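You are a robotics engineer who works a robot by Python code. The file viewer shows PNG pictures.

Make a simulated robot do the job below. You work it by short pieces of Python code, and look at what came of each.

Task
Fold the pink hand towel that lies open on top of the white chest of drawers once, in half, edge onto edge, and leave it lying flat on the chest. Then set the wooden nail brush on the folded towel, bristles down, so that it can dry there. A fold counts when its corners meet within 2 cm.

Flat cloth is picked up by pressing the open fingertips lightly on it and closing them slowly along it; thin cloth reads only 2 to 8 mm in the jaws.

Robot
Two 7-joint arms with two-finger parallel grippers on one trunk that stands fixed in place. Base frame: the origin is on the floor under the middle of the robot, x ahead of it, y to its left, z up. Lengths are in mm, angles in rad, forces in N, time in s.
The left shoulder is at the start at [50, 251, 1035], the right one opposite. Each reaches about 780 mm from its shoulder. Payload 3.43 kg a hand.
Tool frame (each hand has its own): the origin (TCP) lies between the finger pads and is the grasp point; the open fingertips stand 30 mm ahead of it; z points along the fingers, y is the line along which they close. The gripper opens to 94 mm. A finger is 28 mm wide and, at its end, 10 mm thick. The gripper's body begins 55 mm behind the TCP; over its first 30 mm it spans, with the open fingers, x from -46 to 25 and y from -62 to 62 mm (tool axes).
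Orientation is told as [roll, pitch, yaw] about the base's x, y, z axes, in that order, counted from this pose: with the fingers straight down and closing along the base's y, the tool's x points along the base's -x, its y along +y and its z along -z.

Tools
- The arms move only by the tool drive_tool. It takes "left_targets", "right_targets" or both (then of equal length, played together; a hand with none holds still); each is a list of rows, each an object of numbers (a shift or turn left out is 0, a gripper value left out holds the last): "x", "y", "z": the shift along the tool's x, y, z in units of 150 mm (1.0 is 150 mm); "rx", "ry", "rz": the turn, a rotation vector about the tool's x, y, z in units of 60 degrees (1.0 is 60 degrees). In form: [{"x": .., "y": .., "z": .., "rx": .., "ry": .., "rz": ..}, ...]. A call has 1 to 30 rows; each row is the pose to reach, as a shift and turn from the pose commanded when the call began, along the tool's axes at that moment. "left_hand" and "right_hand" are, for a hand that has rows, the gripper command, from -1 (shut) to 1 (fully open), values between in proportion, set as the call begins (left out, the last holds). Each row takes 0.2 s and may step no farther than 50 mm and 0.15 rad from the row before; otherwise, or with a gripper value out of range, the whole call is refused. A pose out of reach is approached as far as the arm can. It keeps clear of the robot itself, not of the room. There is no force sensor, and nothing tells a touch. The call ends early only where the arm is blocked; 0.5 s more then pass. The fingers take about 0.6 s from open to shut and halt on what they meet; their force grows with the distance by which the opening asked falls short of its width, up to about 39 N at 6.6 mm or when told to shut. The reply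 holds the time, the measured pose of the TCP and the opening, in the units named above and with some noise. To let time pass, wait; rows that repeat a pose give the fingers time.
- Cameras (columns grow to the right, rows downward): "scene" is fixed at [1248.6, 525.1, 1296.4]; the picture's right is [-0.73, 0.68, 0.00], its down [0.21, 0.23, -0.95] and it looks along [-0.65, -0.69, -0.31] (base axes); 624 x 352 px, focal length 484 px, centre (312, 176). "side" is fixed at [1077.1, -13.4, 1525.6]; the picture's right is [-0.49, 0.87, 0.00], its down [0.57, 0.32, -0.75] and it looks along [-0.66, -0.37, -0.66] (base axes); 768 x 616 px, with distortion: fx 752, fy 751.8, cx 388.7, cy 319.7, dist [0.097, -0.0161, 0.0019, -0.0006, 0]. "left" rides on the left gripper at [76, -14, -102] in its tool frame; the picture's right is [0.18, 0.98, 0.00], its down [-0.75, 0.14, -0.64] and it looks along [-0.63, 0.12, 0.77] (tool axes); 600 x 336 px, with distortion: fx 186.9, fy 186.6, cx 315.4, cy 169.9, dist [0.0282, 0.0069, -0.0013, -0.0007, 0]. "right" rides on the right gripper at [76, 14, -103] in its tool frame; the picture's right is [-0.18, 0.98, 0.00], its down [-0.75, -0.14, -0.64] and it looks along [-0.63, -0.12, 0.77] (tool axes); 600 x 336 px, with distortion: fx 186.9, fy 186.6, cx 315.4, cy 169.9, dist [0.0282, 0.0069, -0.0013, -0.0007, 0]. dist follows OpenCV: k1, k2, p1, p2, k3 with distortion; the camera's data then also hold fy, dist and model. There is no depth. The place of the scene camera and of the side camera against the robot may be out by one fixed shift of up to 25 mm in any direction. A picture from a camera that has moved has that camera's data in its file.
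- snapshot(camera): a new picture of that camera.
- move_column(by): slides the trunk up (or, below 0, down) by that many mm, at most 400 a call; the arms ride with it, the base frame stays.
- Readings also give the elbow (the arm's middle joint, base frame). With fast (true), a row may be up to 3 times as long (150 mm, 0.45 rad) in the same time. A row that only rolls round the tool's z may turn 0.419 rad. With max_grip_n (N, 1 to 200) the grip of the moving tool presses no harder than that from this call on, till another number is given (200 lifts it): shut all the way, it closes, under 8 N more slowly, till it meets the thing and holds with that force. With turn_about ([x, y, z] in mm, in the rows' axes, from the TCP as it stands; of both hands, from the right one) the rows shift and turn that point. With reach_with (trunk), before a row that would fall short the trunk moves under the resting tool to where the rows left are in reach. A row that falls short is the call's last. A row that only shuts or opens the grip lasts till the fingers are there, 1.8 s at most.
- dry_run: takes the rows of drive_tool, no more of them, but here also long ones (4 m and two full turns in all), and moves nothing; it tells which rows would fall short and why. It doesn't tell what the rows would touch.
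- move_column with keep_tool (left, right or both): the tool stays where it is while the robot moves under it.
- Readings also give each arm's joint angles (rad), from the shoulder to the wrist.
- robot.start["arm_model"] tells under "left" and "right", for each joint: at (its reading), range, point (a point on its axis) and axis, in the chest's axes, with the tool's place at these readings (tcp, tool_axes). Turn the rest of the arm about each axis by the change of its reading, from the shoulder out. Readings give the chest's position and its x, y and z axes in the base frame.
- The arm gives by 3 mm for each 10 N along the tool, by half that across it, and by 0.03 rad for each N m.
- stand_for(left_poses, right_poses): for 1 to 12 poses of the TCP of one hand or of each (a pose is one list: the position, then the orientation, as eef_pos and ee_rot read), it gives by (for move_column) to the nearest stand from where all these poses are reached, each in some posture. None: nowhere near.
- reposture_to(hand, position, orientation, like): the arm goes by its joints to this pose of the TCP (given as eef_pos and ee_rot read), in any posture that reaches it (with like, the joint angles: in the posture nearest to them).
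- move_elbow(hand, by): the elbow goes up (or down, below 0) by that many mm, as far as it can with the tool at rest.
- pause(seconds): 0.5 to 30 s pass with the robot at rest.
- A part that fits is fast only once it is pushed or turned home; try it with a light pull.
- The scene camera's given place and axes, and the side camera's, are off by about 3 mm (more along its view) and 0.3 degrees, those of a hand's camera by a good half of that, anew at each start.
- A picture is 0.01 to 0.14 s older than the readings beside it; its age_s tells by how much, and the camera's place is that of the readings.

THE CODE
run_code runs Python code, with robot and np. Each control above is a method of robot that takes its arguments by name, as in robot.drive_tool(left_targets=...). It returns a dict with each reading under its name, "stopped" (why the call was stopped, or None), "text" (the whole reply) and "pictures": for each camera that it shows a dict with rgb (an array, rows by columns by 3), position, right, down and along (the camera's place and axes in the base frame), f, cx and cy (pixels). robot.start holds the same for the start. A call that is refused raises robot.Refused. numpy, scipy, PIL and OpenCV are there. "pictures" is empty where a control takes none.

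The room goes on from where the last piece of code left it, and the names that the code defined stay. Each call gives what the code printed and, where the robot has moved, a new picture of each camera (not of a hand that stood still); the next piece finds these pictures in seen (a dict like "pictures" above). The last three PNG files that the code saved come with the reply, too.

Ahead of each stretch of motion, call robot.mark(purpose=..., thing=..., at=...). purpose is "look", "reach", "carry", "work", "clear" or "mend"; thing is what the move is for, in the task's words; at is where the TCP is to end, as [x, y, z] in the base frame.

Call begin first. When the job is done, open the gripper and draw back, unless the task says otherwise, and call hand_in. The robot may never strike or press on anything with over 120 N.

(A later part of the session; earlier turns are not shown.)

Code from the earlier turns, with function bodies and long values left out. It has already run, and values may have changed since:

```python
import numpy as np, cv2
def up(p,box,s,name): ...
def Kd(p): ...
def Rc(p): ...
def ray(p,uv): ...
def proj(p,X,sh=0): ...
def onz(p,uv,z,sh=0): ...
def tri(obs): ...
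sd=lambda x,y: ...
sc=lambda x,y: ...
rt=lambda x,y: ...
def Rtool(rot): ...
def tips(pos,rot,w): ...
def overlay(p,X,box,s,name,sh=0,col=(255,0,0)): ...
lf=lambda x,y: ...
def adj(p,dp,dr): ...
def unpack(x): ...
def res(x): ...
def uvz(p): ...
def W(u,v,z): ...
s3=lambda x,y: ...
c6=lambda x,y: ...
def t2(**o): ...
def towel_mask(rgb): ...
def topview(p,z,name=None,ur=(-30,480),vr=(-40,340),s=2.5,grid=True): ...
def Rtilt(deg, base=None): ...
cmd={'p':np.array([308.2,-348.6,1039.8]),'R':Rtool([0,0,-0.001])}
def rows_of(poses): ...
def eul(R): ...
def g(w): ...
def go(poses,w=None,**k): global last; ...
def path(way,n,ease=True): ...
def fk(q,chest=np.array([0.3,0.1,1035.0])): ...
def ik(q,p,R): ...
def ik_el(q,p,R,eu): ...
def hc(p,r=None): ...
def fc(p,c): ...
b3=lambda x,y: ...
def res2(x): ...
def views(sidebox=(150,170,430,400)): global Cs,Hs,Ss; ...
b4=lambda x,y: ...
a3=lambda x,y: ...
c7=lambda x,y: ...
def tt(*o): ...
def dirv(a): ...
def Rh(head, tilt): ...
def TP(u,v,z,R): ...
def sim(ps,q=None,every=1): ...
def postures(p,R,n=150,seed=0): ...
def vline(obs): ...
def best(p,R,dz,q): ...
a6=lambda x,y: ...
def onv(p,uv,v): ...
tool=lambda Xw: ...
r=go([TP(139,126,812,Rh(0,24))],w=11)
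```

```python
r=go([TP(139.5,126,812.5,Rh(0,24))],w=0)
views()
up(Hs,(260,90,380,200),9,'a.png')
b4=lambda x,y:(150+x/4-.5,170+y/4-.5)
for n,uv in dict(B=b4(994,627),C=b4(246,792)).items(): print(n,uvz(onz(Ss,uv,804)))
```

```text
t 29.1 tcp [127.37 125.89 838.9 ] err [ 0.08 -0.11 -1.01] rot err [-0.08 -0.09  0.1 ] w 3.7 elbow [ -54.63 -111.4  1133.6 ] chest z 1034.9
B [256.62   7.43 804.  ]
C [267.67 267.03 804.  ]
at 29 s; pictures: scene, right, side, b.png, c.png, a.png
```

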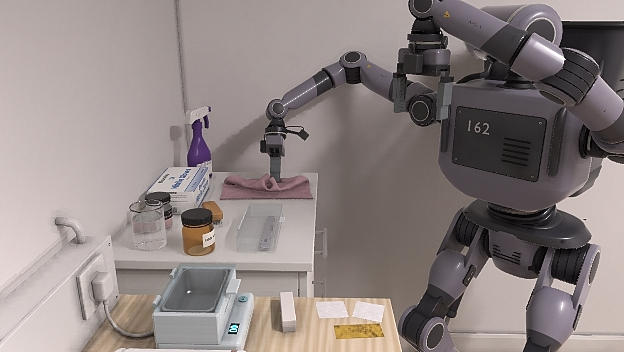

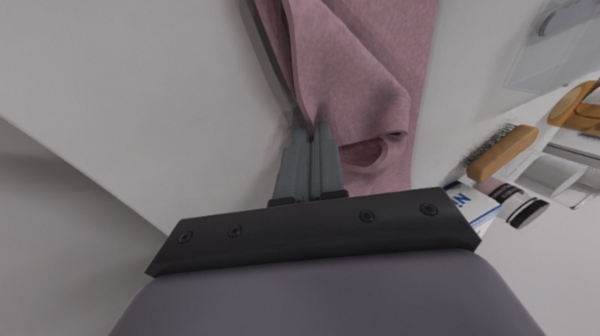

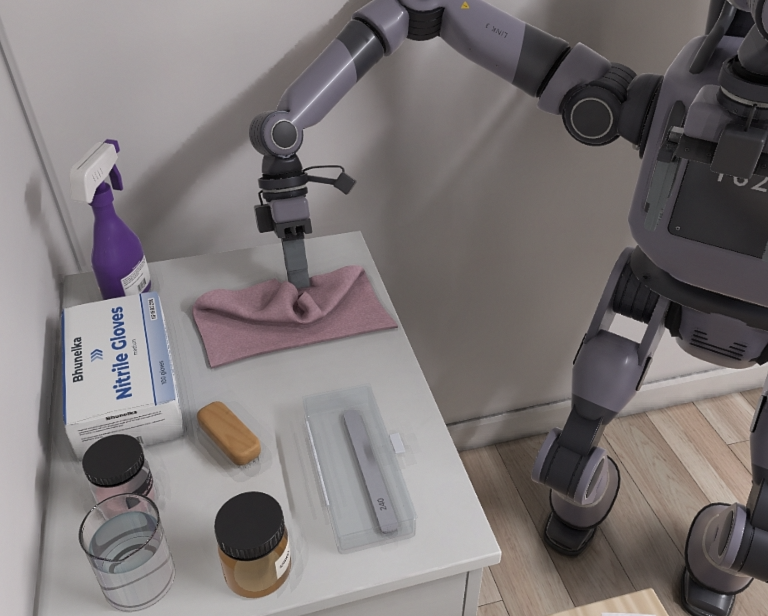

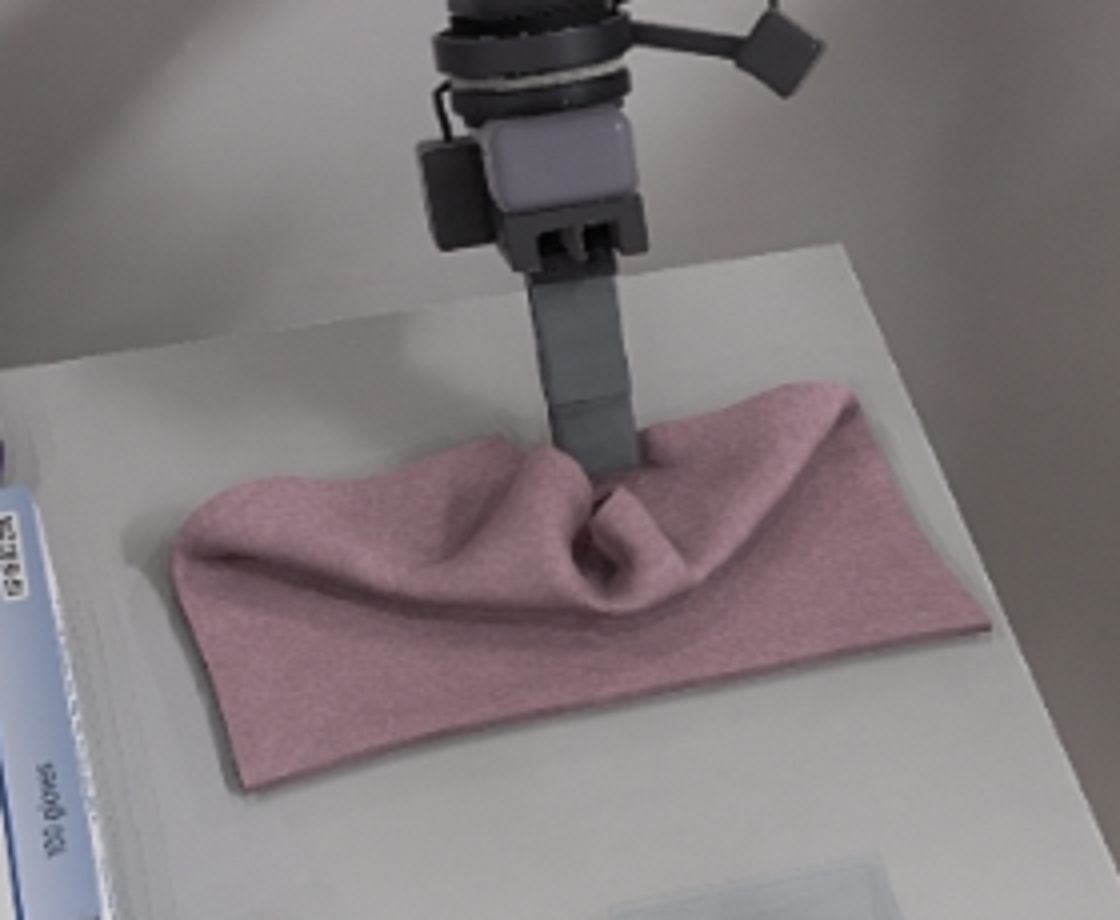

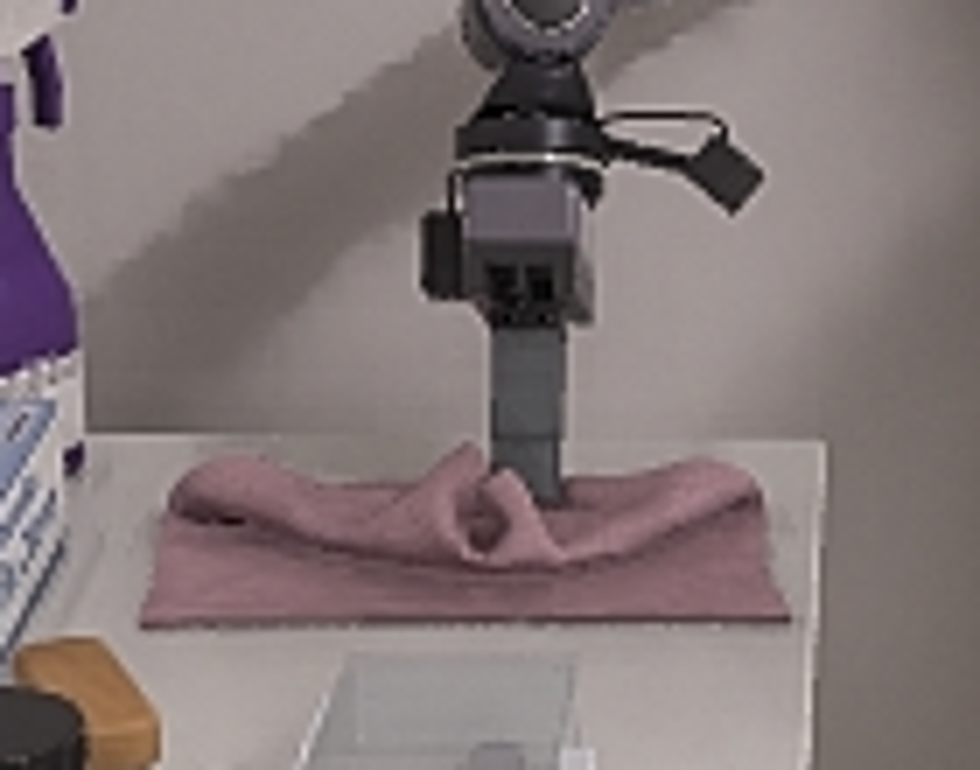

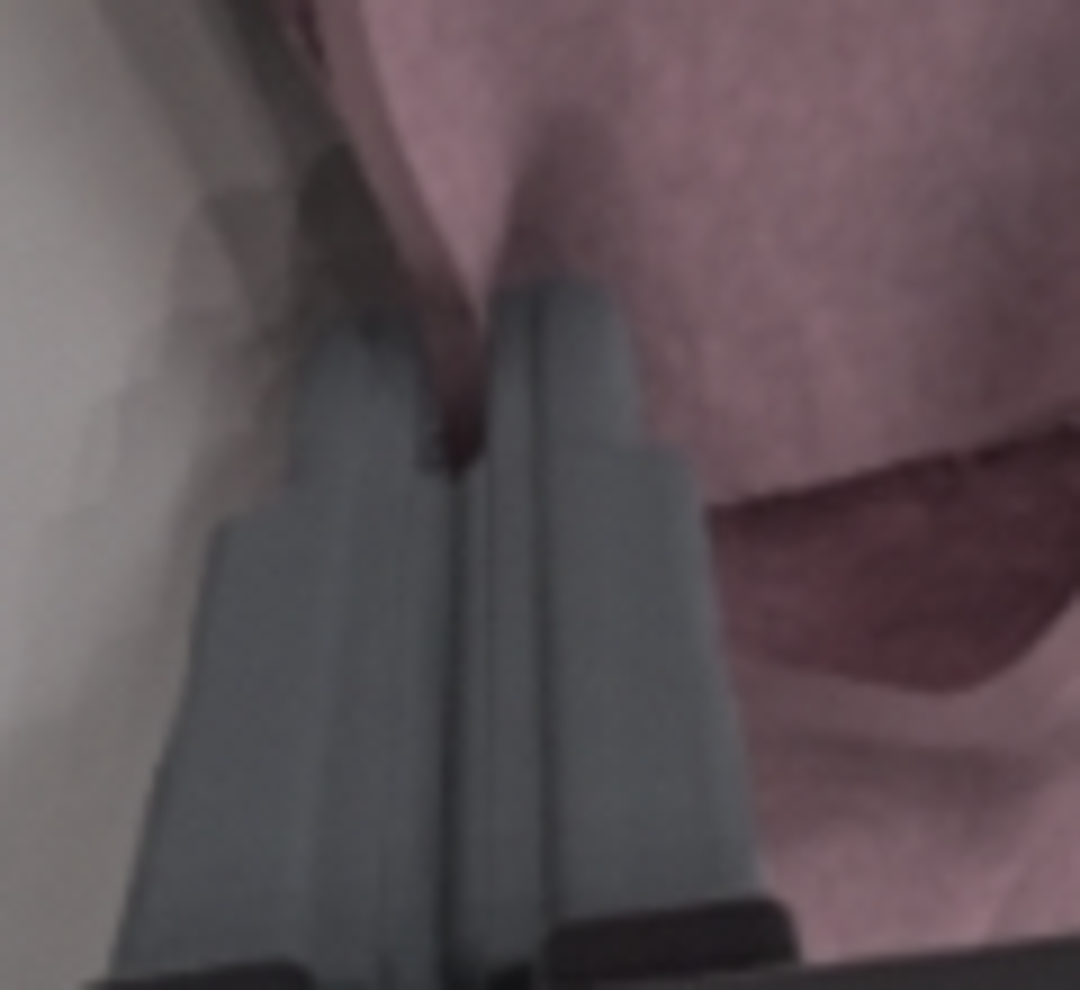

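```python
ps=path([TP(150,119,840,Rh(-8,17)),TP(188,80,868,Rh(-42,0)),TP(224,42,852,Rh(-76,-17)),TP(241,22,826,Rh(-90,-25))],16)
sim(ps,every=3)
d=robot.dry_run(right_targets=rows_of(ps))['text'];print(d)
if 'every row' in d:
    robot.mark(purpose='work',thing='pink hand towel: lay the front top corner on the corner below',at=[float(x) for x in TP(244,18,815,Rh(-90,-25))[0]])
    r=go(ps);print(r['right_joint angles'])
    views()
```

```text
max step 16.0 0.161
tip [141.97 124.77 820.27] wrist [  58.46  127.2  1023.79] el [ -51.19 -113.42 1139.5 ] [-0.03  1.96 -0.49  1.49  2.47 -0.99  0.25]
tip [155.45 113.65 847.2 ] wrist [ 102.44  123.8  1060.48] el [ -30.2  -110.32 1164.91] [-0.14  2.06 -0.33  1.53  2.38 -1.08  0.23]
tip [180.89  87.71 866.65] wrist [ 169.31   92.29 1086.3 ] el [  -0.99 -112.46 1197.6 ] [-0.22  2.2  -0.19  1.68  2.25 -1.11  0.11]
tip [207.4   60.31 862.65] wrist [ 220.4    28.09 1079.89] el [  22.14 -122.78 1225.62] [-0.23  2.32 -0.14  1.93  2.02 -0.98  0.04]
tip [229.    36.69 847.07] wrist [ 241.    -34.69 1054.82] el [  48.17 -131.34 1246.6 ] [-0.26  2.43 -0.13  2.17  1.71 -0.78  0.12]
tip [241.  22. 826.] wrist [ 240.95  -70.98 1025.39] el [  68.69 -127.29 1250.03] [-0.33  2.49 -0.14  2.3   1.35 -0.68  0.36]
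every row is in reach
Traceback (most recent call last):
  File "code35", line 7, in <module>
    r=go(ps);print(r['right_joint angles'])
  File "code7", line 25, in go
    r=robot.drive_tool(**a); last=r
Refused: row 7 steps farther than a row can; nothing moved
at 29 s; pictures: scene, side
```

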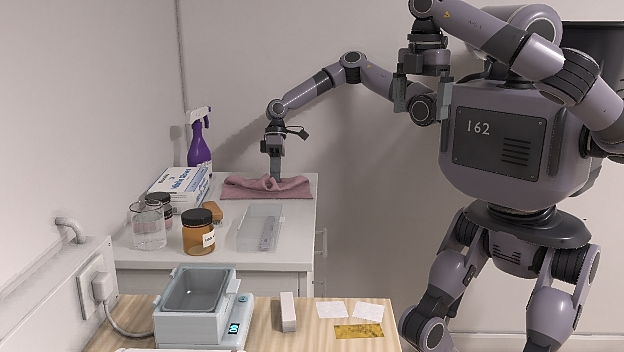

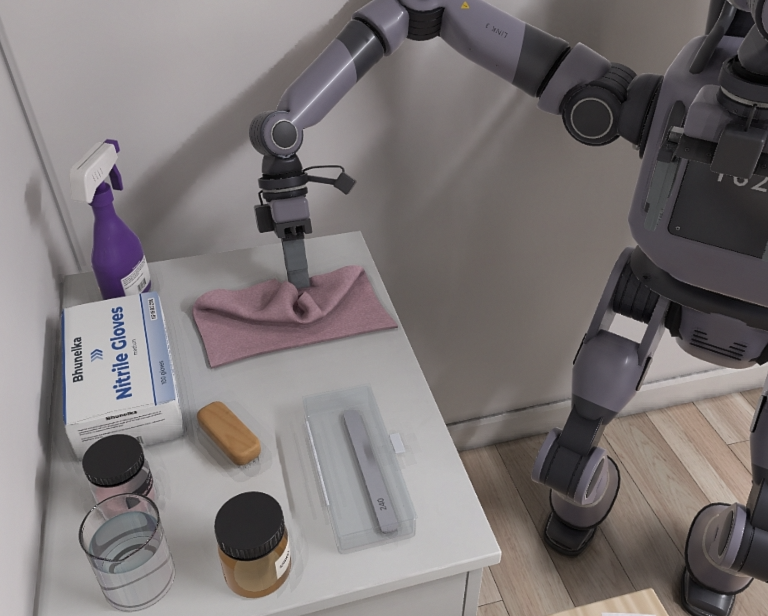

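```python
ps=path([TP(150,119,840,Rh(-8,17)),TP(188,80,868,Rh(-42,0)),TP(224,42,852,Rh(-76,-17)),TP(241,22,826,Rh(-90,-25))],19)
r=go(ps);print(r['right_joint angles'])
views()
```

```text
max step 13.5 0.135
t 33.4 tcp [242.1    8.95 852.7 ] err [ 1.1  -0.37 -0.49] rot err [ 0.26 -0.23  0.11] w 2.7 elbow [  29.04 -113.54 1215.1 ] chest z 1034.6
[-0.305, 2.3, -0.066, 2.302, 1.321, -0.859, 0.298]
at 33 s; pictures: scene, right, side, a.png, b.png, c.png
```

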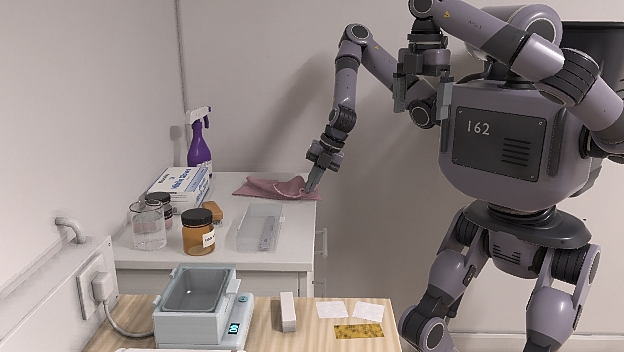

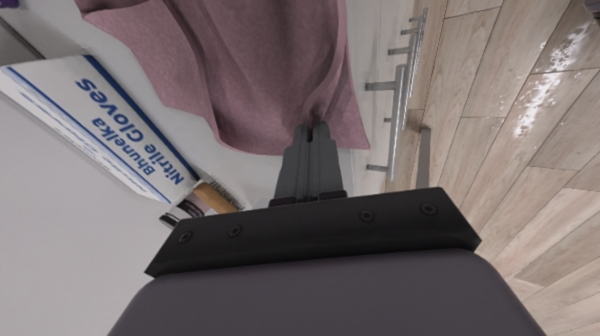

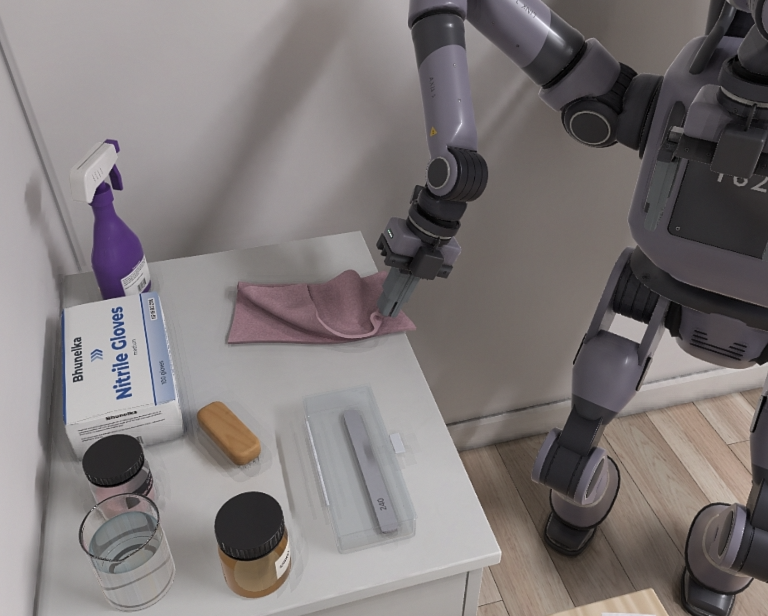

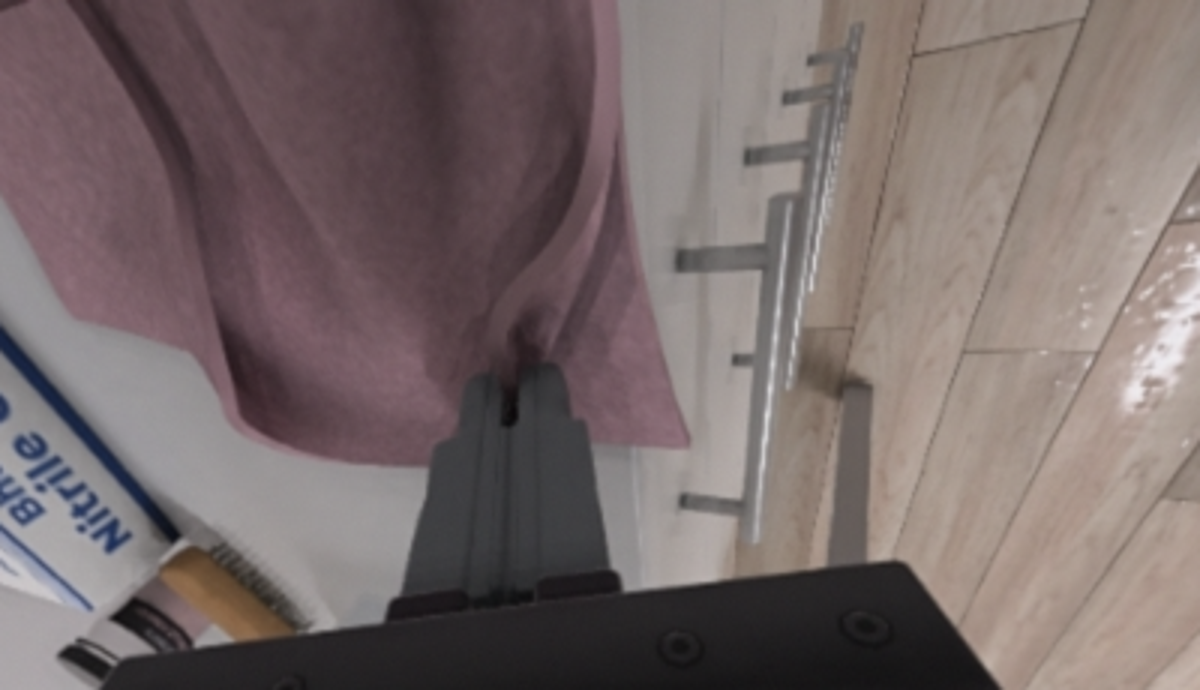

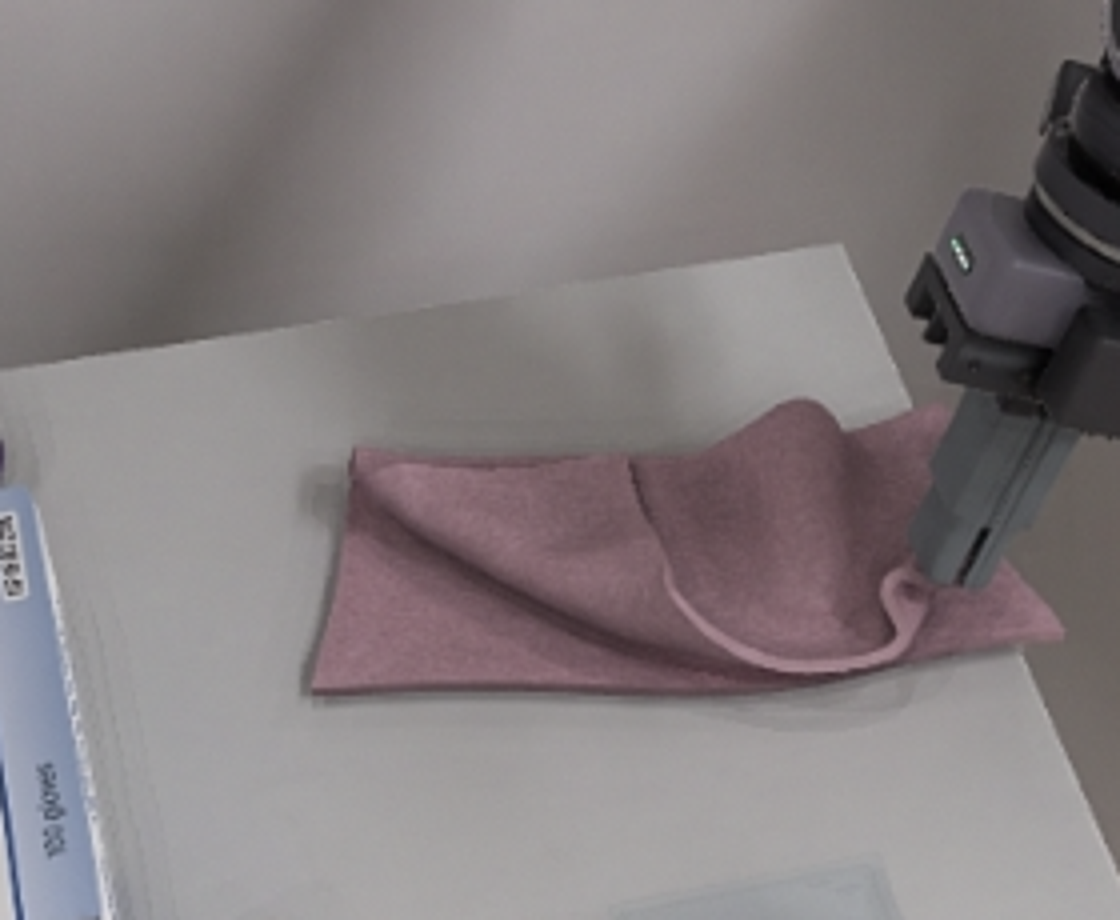

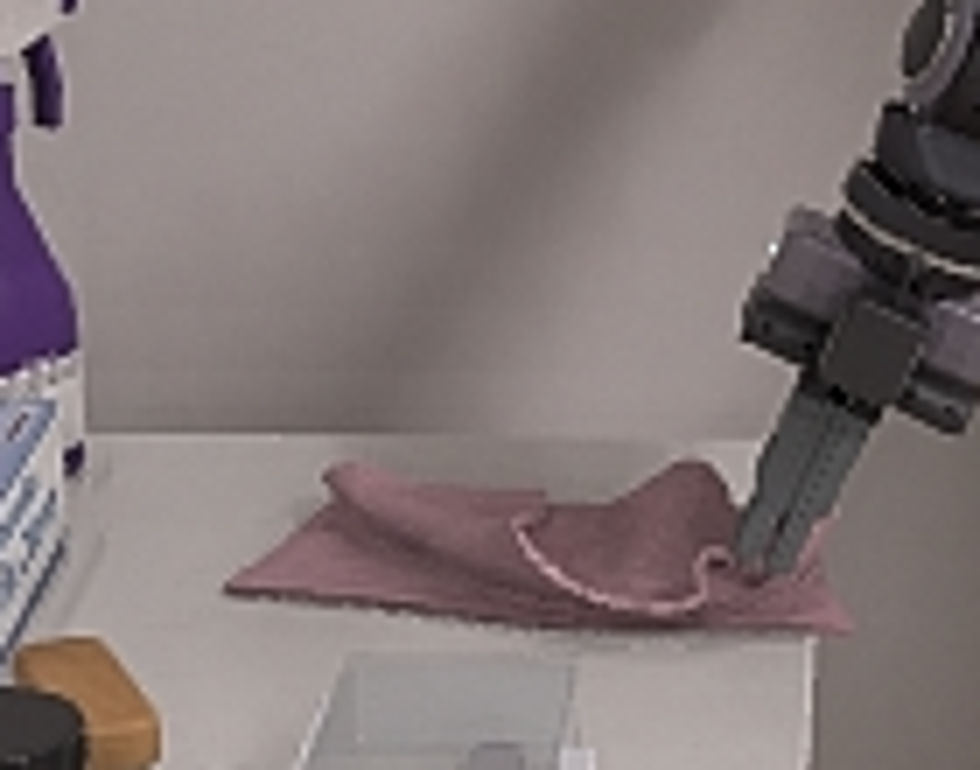

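```python
print('B',tt((Hs,a3(691,444)),(Ss,b4(1063,635)),(Cs,c7(852,630))))
print('C',tt((Hs,a3(72,316)),(Ss,b4(313,688)),(Cs,c7(224,588))))
print('D',tt((Ss,b4(628,457)),(Cs,c7(545,492))))
print('hump',tt((Ss,b4(805,399)),(Cs,c7(692,460))))
print('fold front end',tt((Ss,b4(935,406)),(Cs,c7(828,520))))
print('fold back end',tt((Ss,b4(355,449)),(Cs,c7(330,468))))
print('edge kink',tt((Ss,b4(895,575)),(Cs,c7(712,550))))
print('edge mid',tt((Ss,b4(668,572)),(Cs,c7(519,520))))
topview(Hs,806,'a.png',ur=(50,330),vr=(-60,280),s=3)
topview(Ss,804,'b.png',ur=(50,330),vr=(-60,280),s=3)
up(Ss,(300,250,440,360),8,'c.png')
```

```text
B (array([263.2 , -16.03, 801.61]), [array([-0.8,  0.4]), array([ 0. , -0.8]), array([0.1, 0.4])])
C (array([224.25, 240.53, 804.15]), [array([ 0.2, -0.2]), array([-0.2,  0.5]), array([ 0.1, -0.3])])
D (array([149.19, 115.98, 821.05]), [array([-0.2,  0.2]), array([ 0.2, -0.1])])
hump (array([157.26,  51.71, 839.34]), [array([-0.8,  0.7]), array([ 0.5, -0.3])])
fold front end (array([128.75,  -5.2 , 803.31]), [array([-0.7,  0.6]), array([ 0.4, -0.2])])
fold back end (array([118.73, 211.81, 821.31]), [array([-0.8,  0.6]), array([ 0.5, -0.2])])
edge kink (array([249.65,  40.68, 830.64]), [array([ 0.3, -0.3]), array([-0.2,  0.1])])
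edge mid (array([236.4 , 117.79, 838.31]), [array([-0.2,  0.2]), array([ 0.1, -0.1])])
at 33 s; pictures: a.png, b.png, c.png
```

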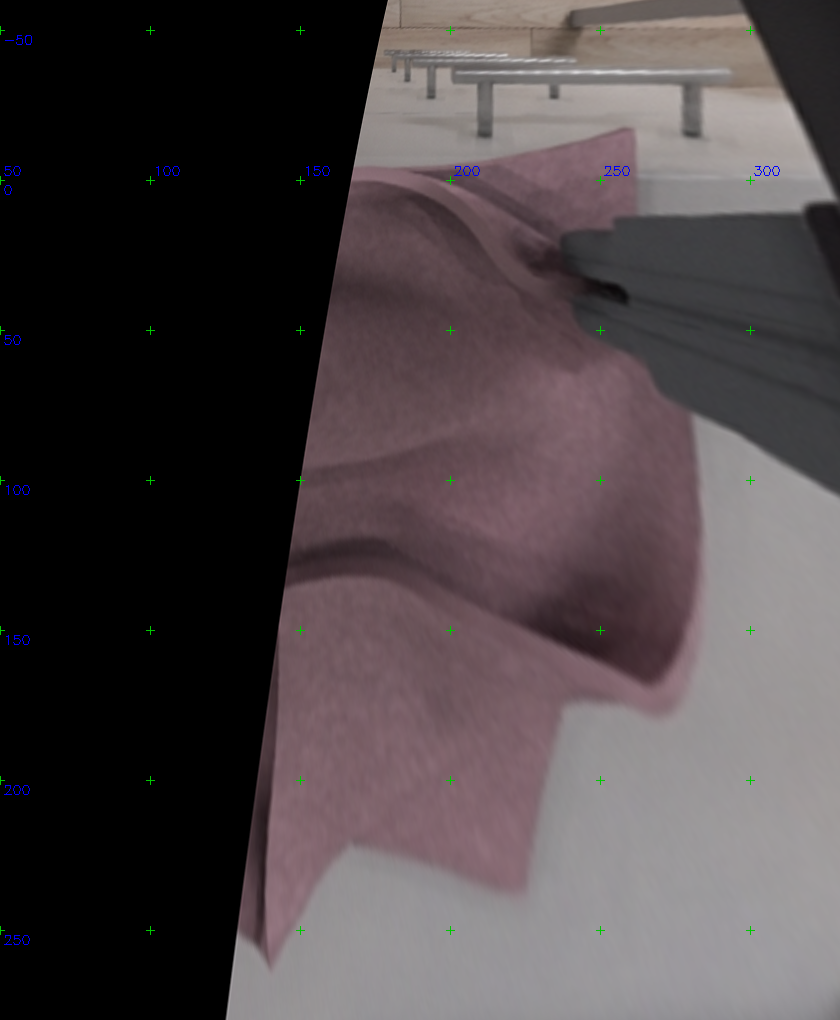

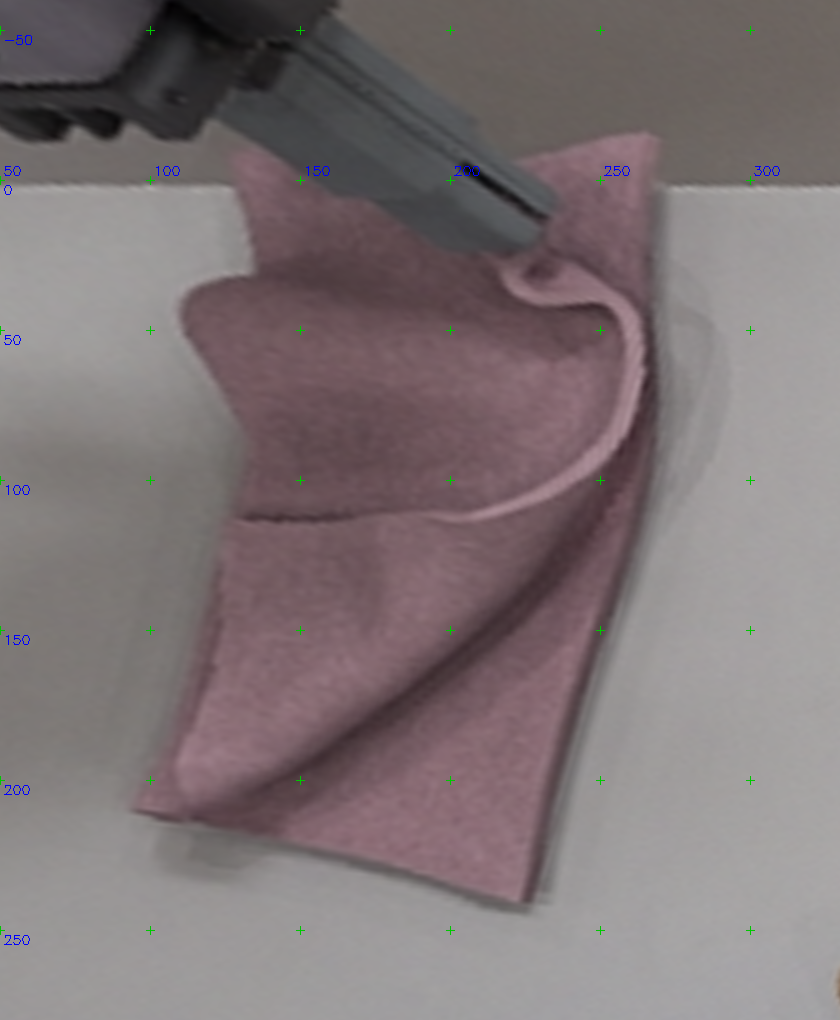

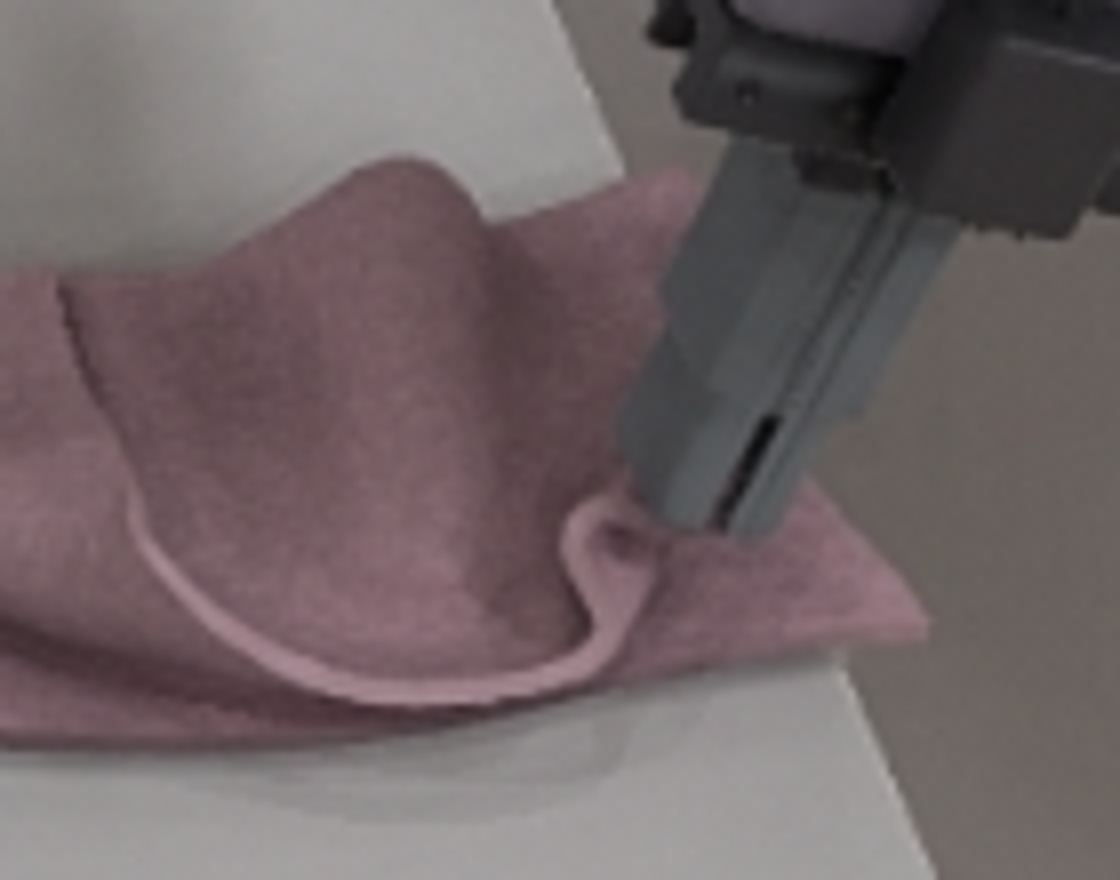

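```python
RB=Rh(-90,-25)
robot.mark(purpose='work',thing='pink hand towel: lay the front top corner on the corner below',at=[float(x) for x in TP(253,-4,815,RB)[0]])
r=go(path([TP(248,8,822,RB),TP(253,-4,815,RB)],5));print(r['right_joint angles'])
views((180,200,460,400))
```

```text
max step 8.1 0.0
t 34.7 tcp [253.91 -16.65 841.8 ] err [ 0.91  0.02 -0.39] rot err [ 0.14 -0.11 -0.01] w 2.7 elbow [  38.07  -97.72 1206.2 ] chest z 1035.0
[-0.398, 2.269, 0.045, 2.367, 1.244, -0.944, 0.433]
at 35 s; pictures: scene, right, side, a.png, b.png, c.png
```

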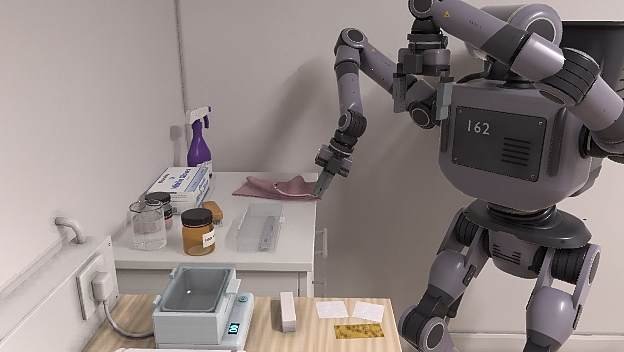

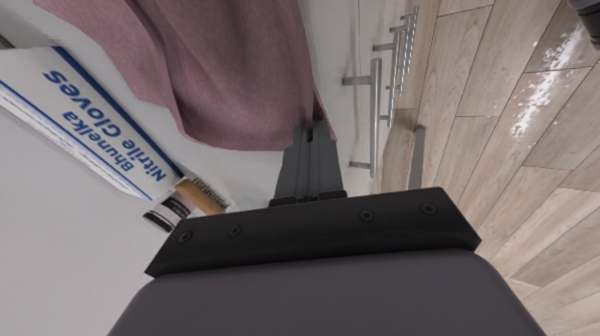

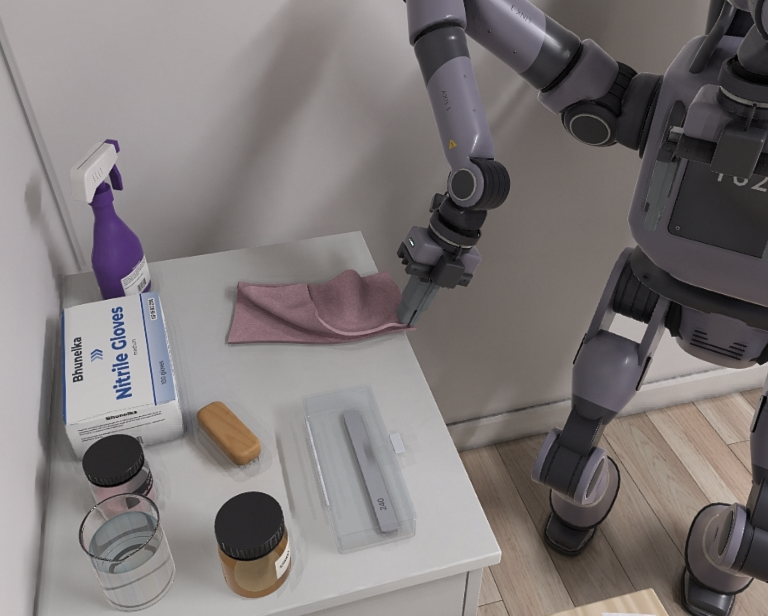

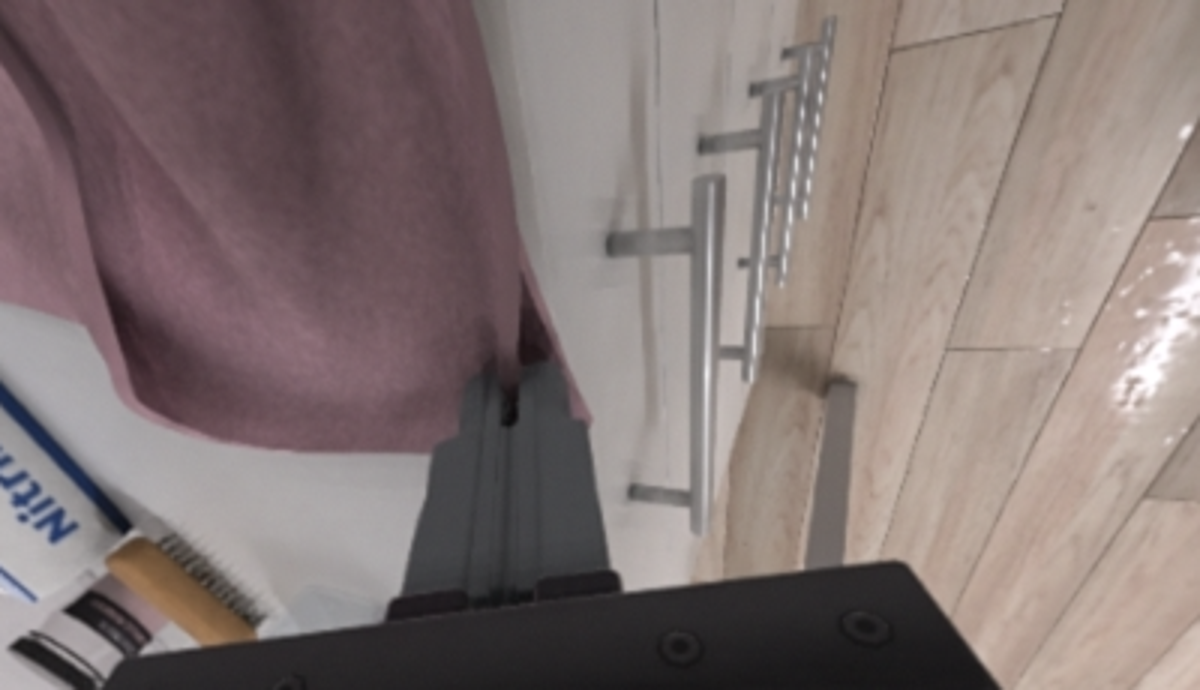

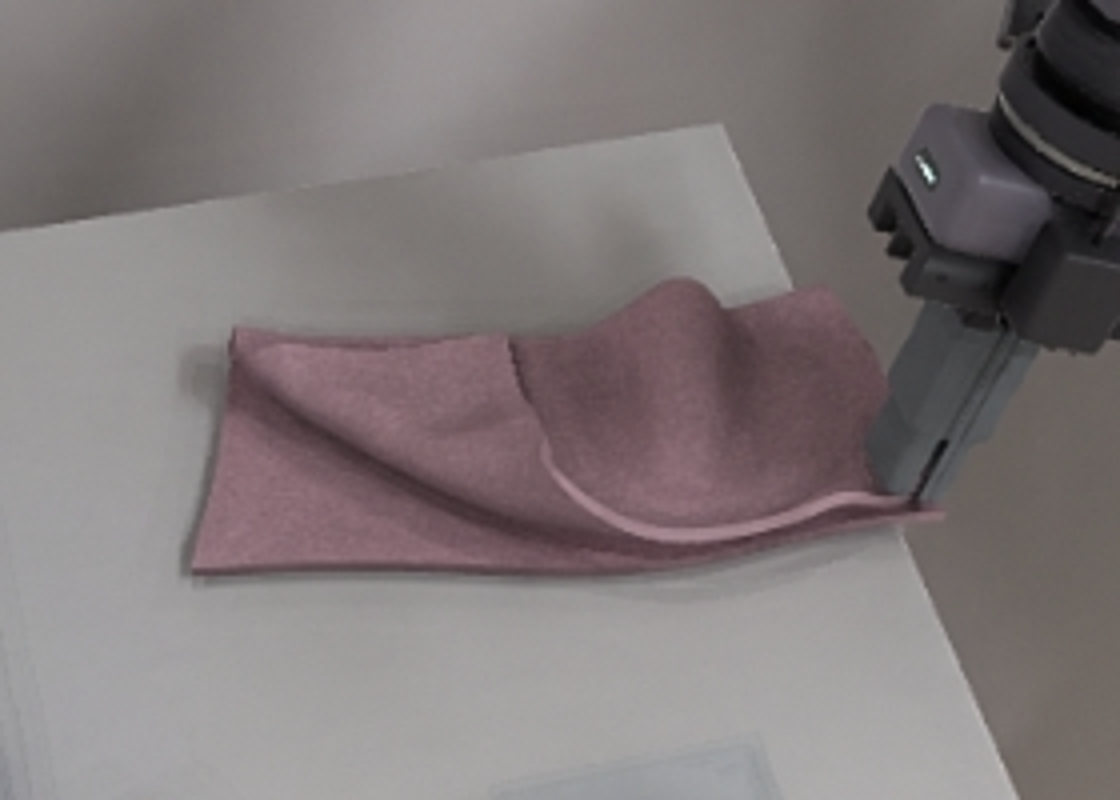

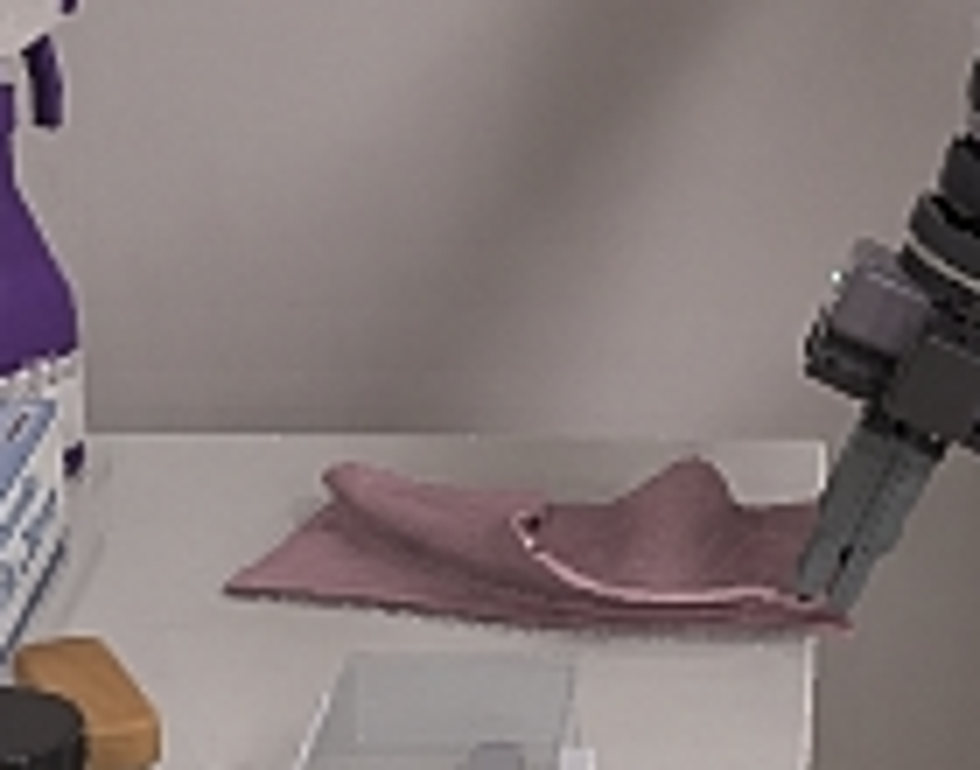

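```python
robot.mark(purpose='clear',thing='pink hand towel',at=[float(x) for x in TP(253,-22,850,RB)[0]])
r=go([TP(253,-6,816,RB)],w=18)
r=go(path([TP(253,-17,832,RB),TP(250,-18,858,Rh(-90,-28))],4))
robot.mark(purpose='reach',thing='pink hand towel: back corner that lies turned back',at=[float(x) for x in TP(168,125,822,Rh(-90,-45))[0]])
ps=path([TP(215,20,876,Rh(-90,-35)),TP(172,82,868,Rh(-90,-45))],7)
sim(ps,every=3)
r=go(ps,w=30);print(r['right_joint angles'])
views((180,200,460,400))
```

```text
t 35.4 tcp [254.21 -18.77 843.  ] err [ 1.21 -0.09 -0.19] rot err [ 0.18 -0.15 -0.01] w 17.7 elbow [  32.85 -100.72 1203.3 ] chest z 1035.0
max step 14.1 0.026
t 36.7 tcp [249.62 -32.09 883.5 ] err [-0.38 -0.01 -0.99] rot err [-0.01  0.07 -0.01] w 17.7 elbow [  21.87 -122.21 1223.3 ] chest z 1035.0
max step 23.1 0.057
tip [242.7  -10.1  863.61] wrist [ 242.65 -118.32 1055.15] el [  10.74 -130.38 1226.54] [-0.16  2.3  -0.01  2.46  1.32 -1.02  0.39]
tip [200.47  37.68 876.45] wrist [ 200.42  -98.04 1049.6 ] el [ -27.02 -151.67 1219.  ] [ 0.05  2.25 -0.31  2.45  1.08 -0.99  0.34]
tip [172.  82. 868.] wrist [ 171.95  -73.57 1023.56] el [ -41.76 -148.94 1202.31] [ 0.09  2.2  -0.5   2.38  0.8  -0.95  0.39]
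t 38.6 tcp [171.58  62.92 890.9 ] err [-0.42  2.14  1.69] rot err [0.02 0.1  0.11] w 29.4 elbow [ -43.31 -148.88 1204.  ] chest z 1035.0
[0.101, 2.196, -0.501, 2.381, 0.808, -0.944, 0.379]
at 39 s; pictures: scene, right, side, a.png, b.png, c.png
```

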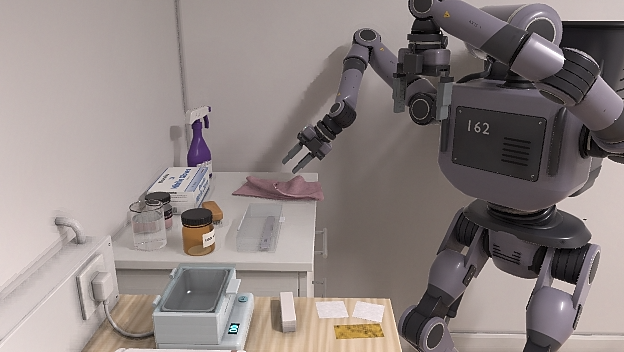

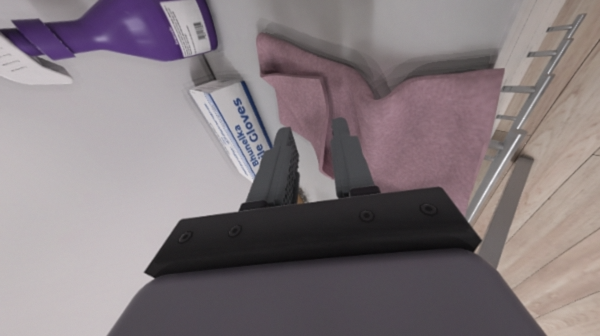

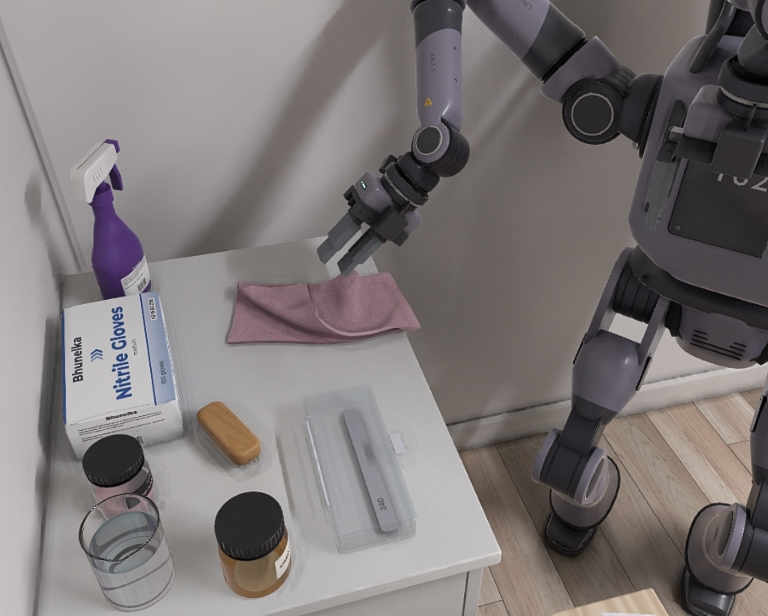

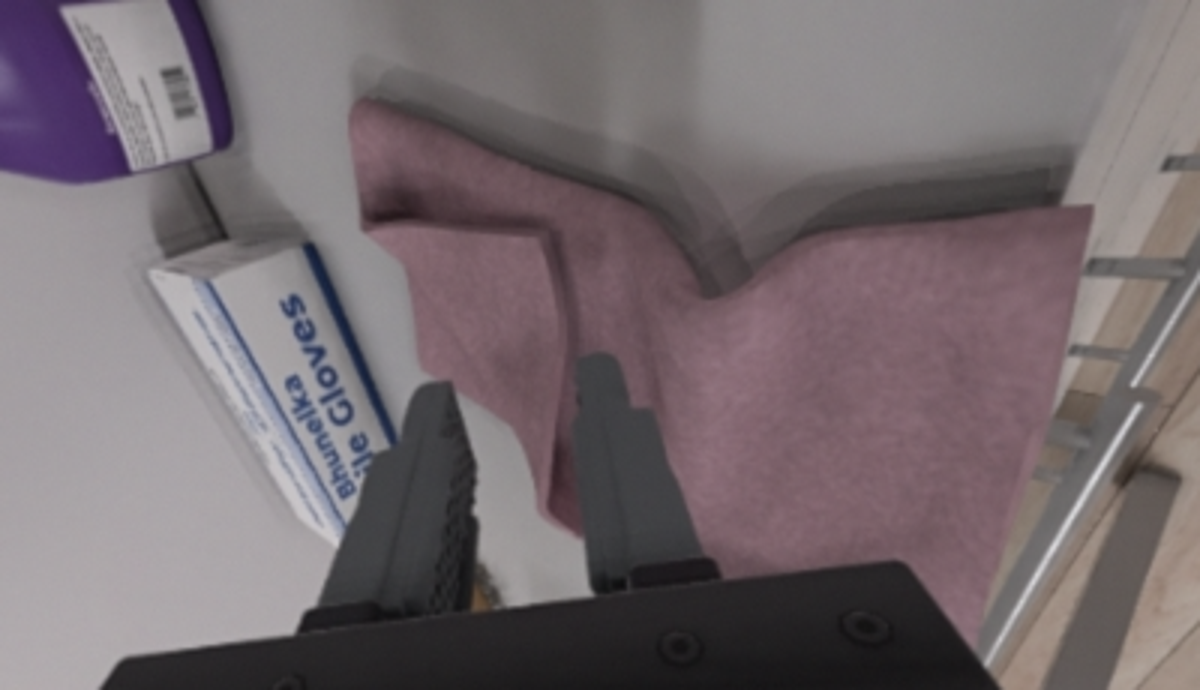

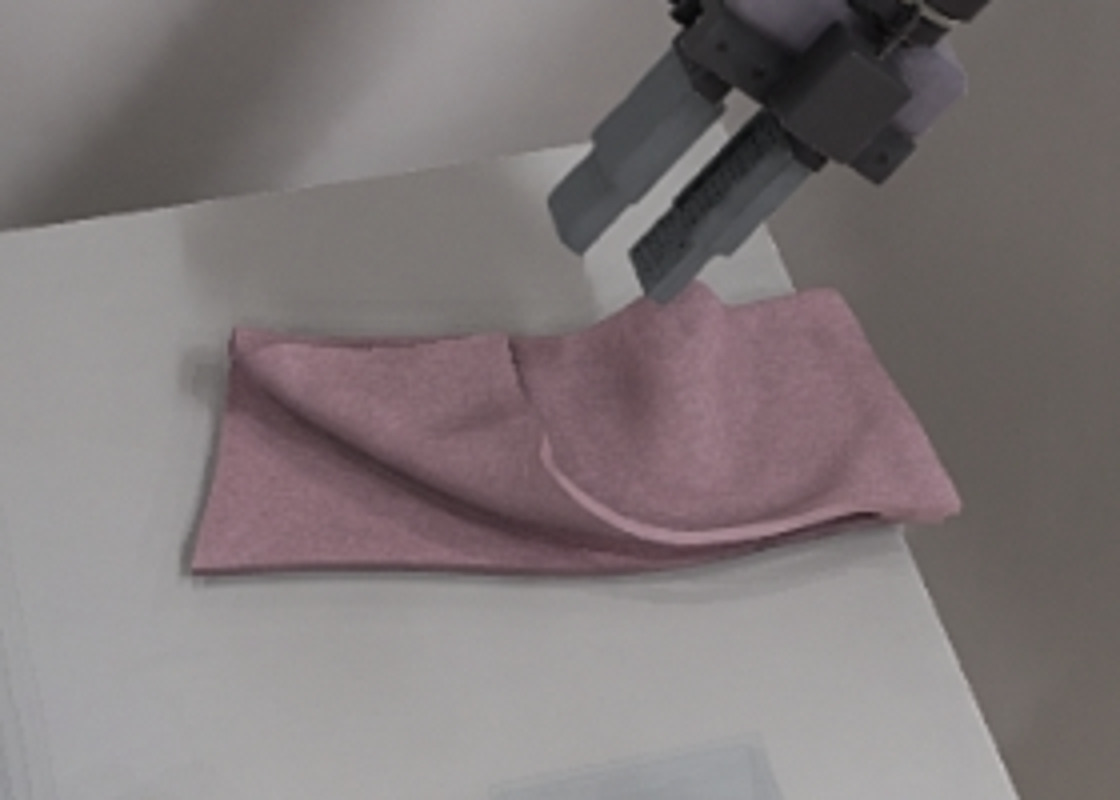

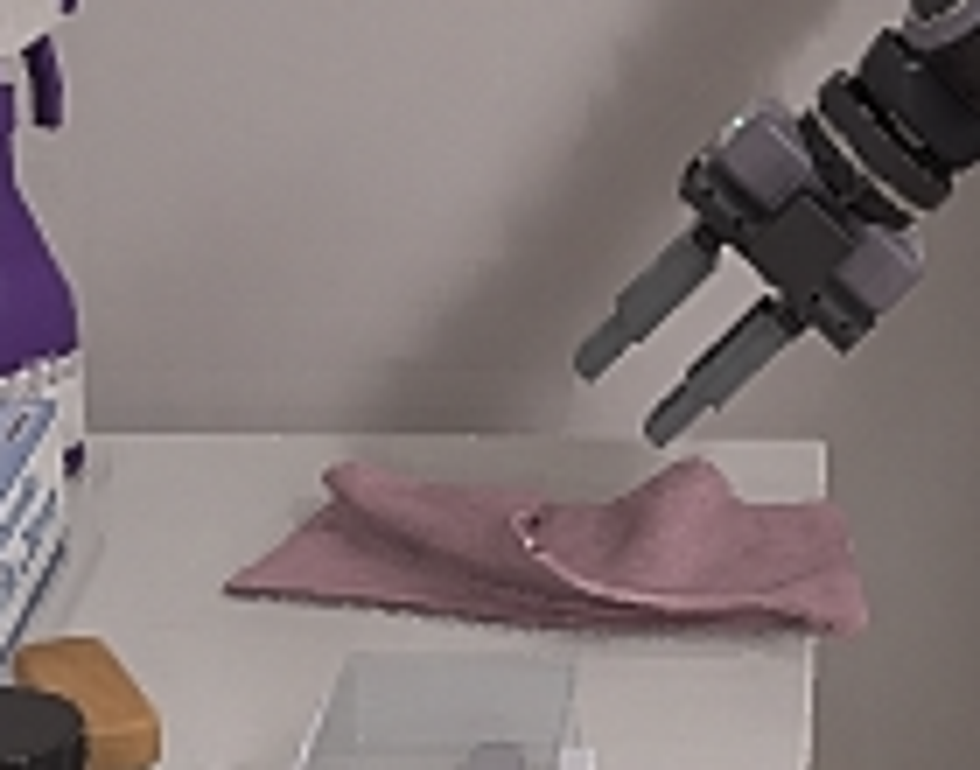

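```python
b4=lambda x,y:(180+x/4-.5,200+y/4-.5)
print('D',tt((Hs,a3(540,237)),(Ss,b4(507,337)),(Cs,c7(545,492))))
print('A',tt((Ss,b4(961,507)),(Cs,c7(868,618))))
# edge curve: match hand-camera points to the side-camera polyline
poly=np.array([b4(*p) for p in[(507,337),(511,355),(517,385),(528,408),(540,428),(546,445),(548,462)]])
dense=np.vstack([np.linspace(poly[i],poly[i+1],20) for i in range(len(poly)-1)])
for uv in[(546,265),(553,300),(557,340),(555,390),(549,440),(543,490)]:
    c=[tri([(Hs,a3(*uv)),(Ss,d)]) for d in dense];i=np.argmin([np.abs(e).sum() for _,e in c]);print(uv,uvz(c[i][0]),c[i][1])
up(Hs,(250,20,400,190),7,'a.png');up(Ss,(280,265,370,345),12,'b.png')
topview(Hs,815,'c.png',ur=(80,280),vr=(0,250),s=4);
```

```text
D (array([145.49, 116.15, 819.11]), [array([-0. ,  0.3]), array([-0.5, -0.3]), array([0.2, 0.1])])
A (array([270.52, -20.98, 810.08]), [array([ 0.6, -0.6]), array([-0.3,  0.2])])
(546, 265) [153.61 115.94 818.56] [array([-0., -0.]), array([0., 0.])]
(553, 300) [165.48 116.67 816.97] [array([0., 0.]), array([-0., -0.])]
(557, 340) [179.06 116.71 817.99] [array([-0., -0.]), array([-0.,  0.])]
(555, 390) [195.85 116.39 823.2 ] [array([-0.1, -0. ]), array([0., 0.])]
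(549, 440) [213.28 116.25 830.55] [array([-0.1, -0. ]), array([0., 0.])]
(543, 490) [233.53 117.48 837.3 ] [array([-0., -0.]), array([-0., -0.])]
at 39 s; pictures: a.png, b.png, c.png
```

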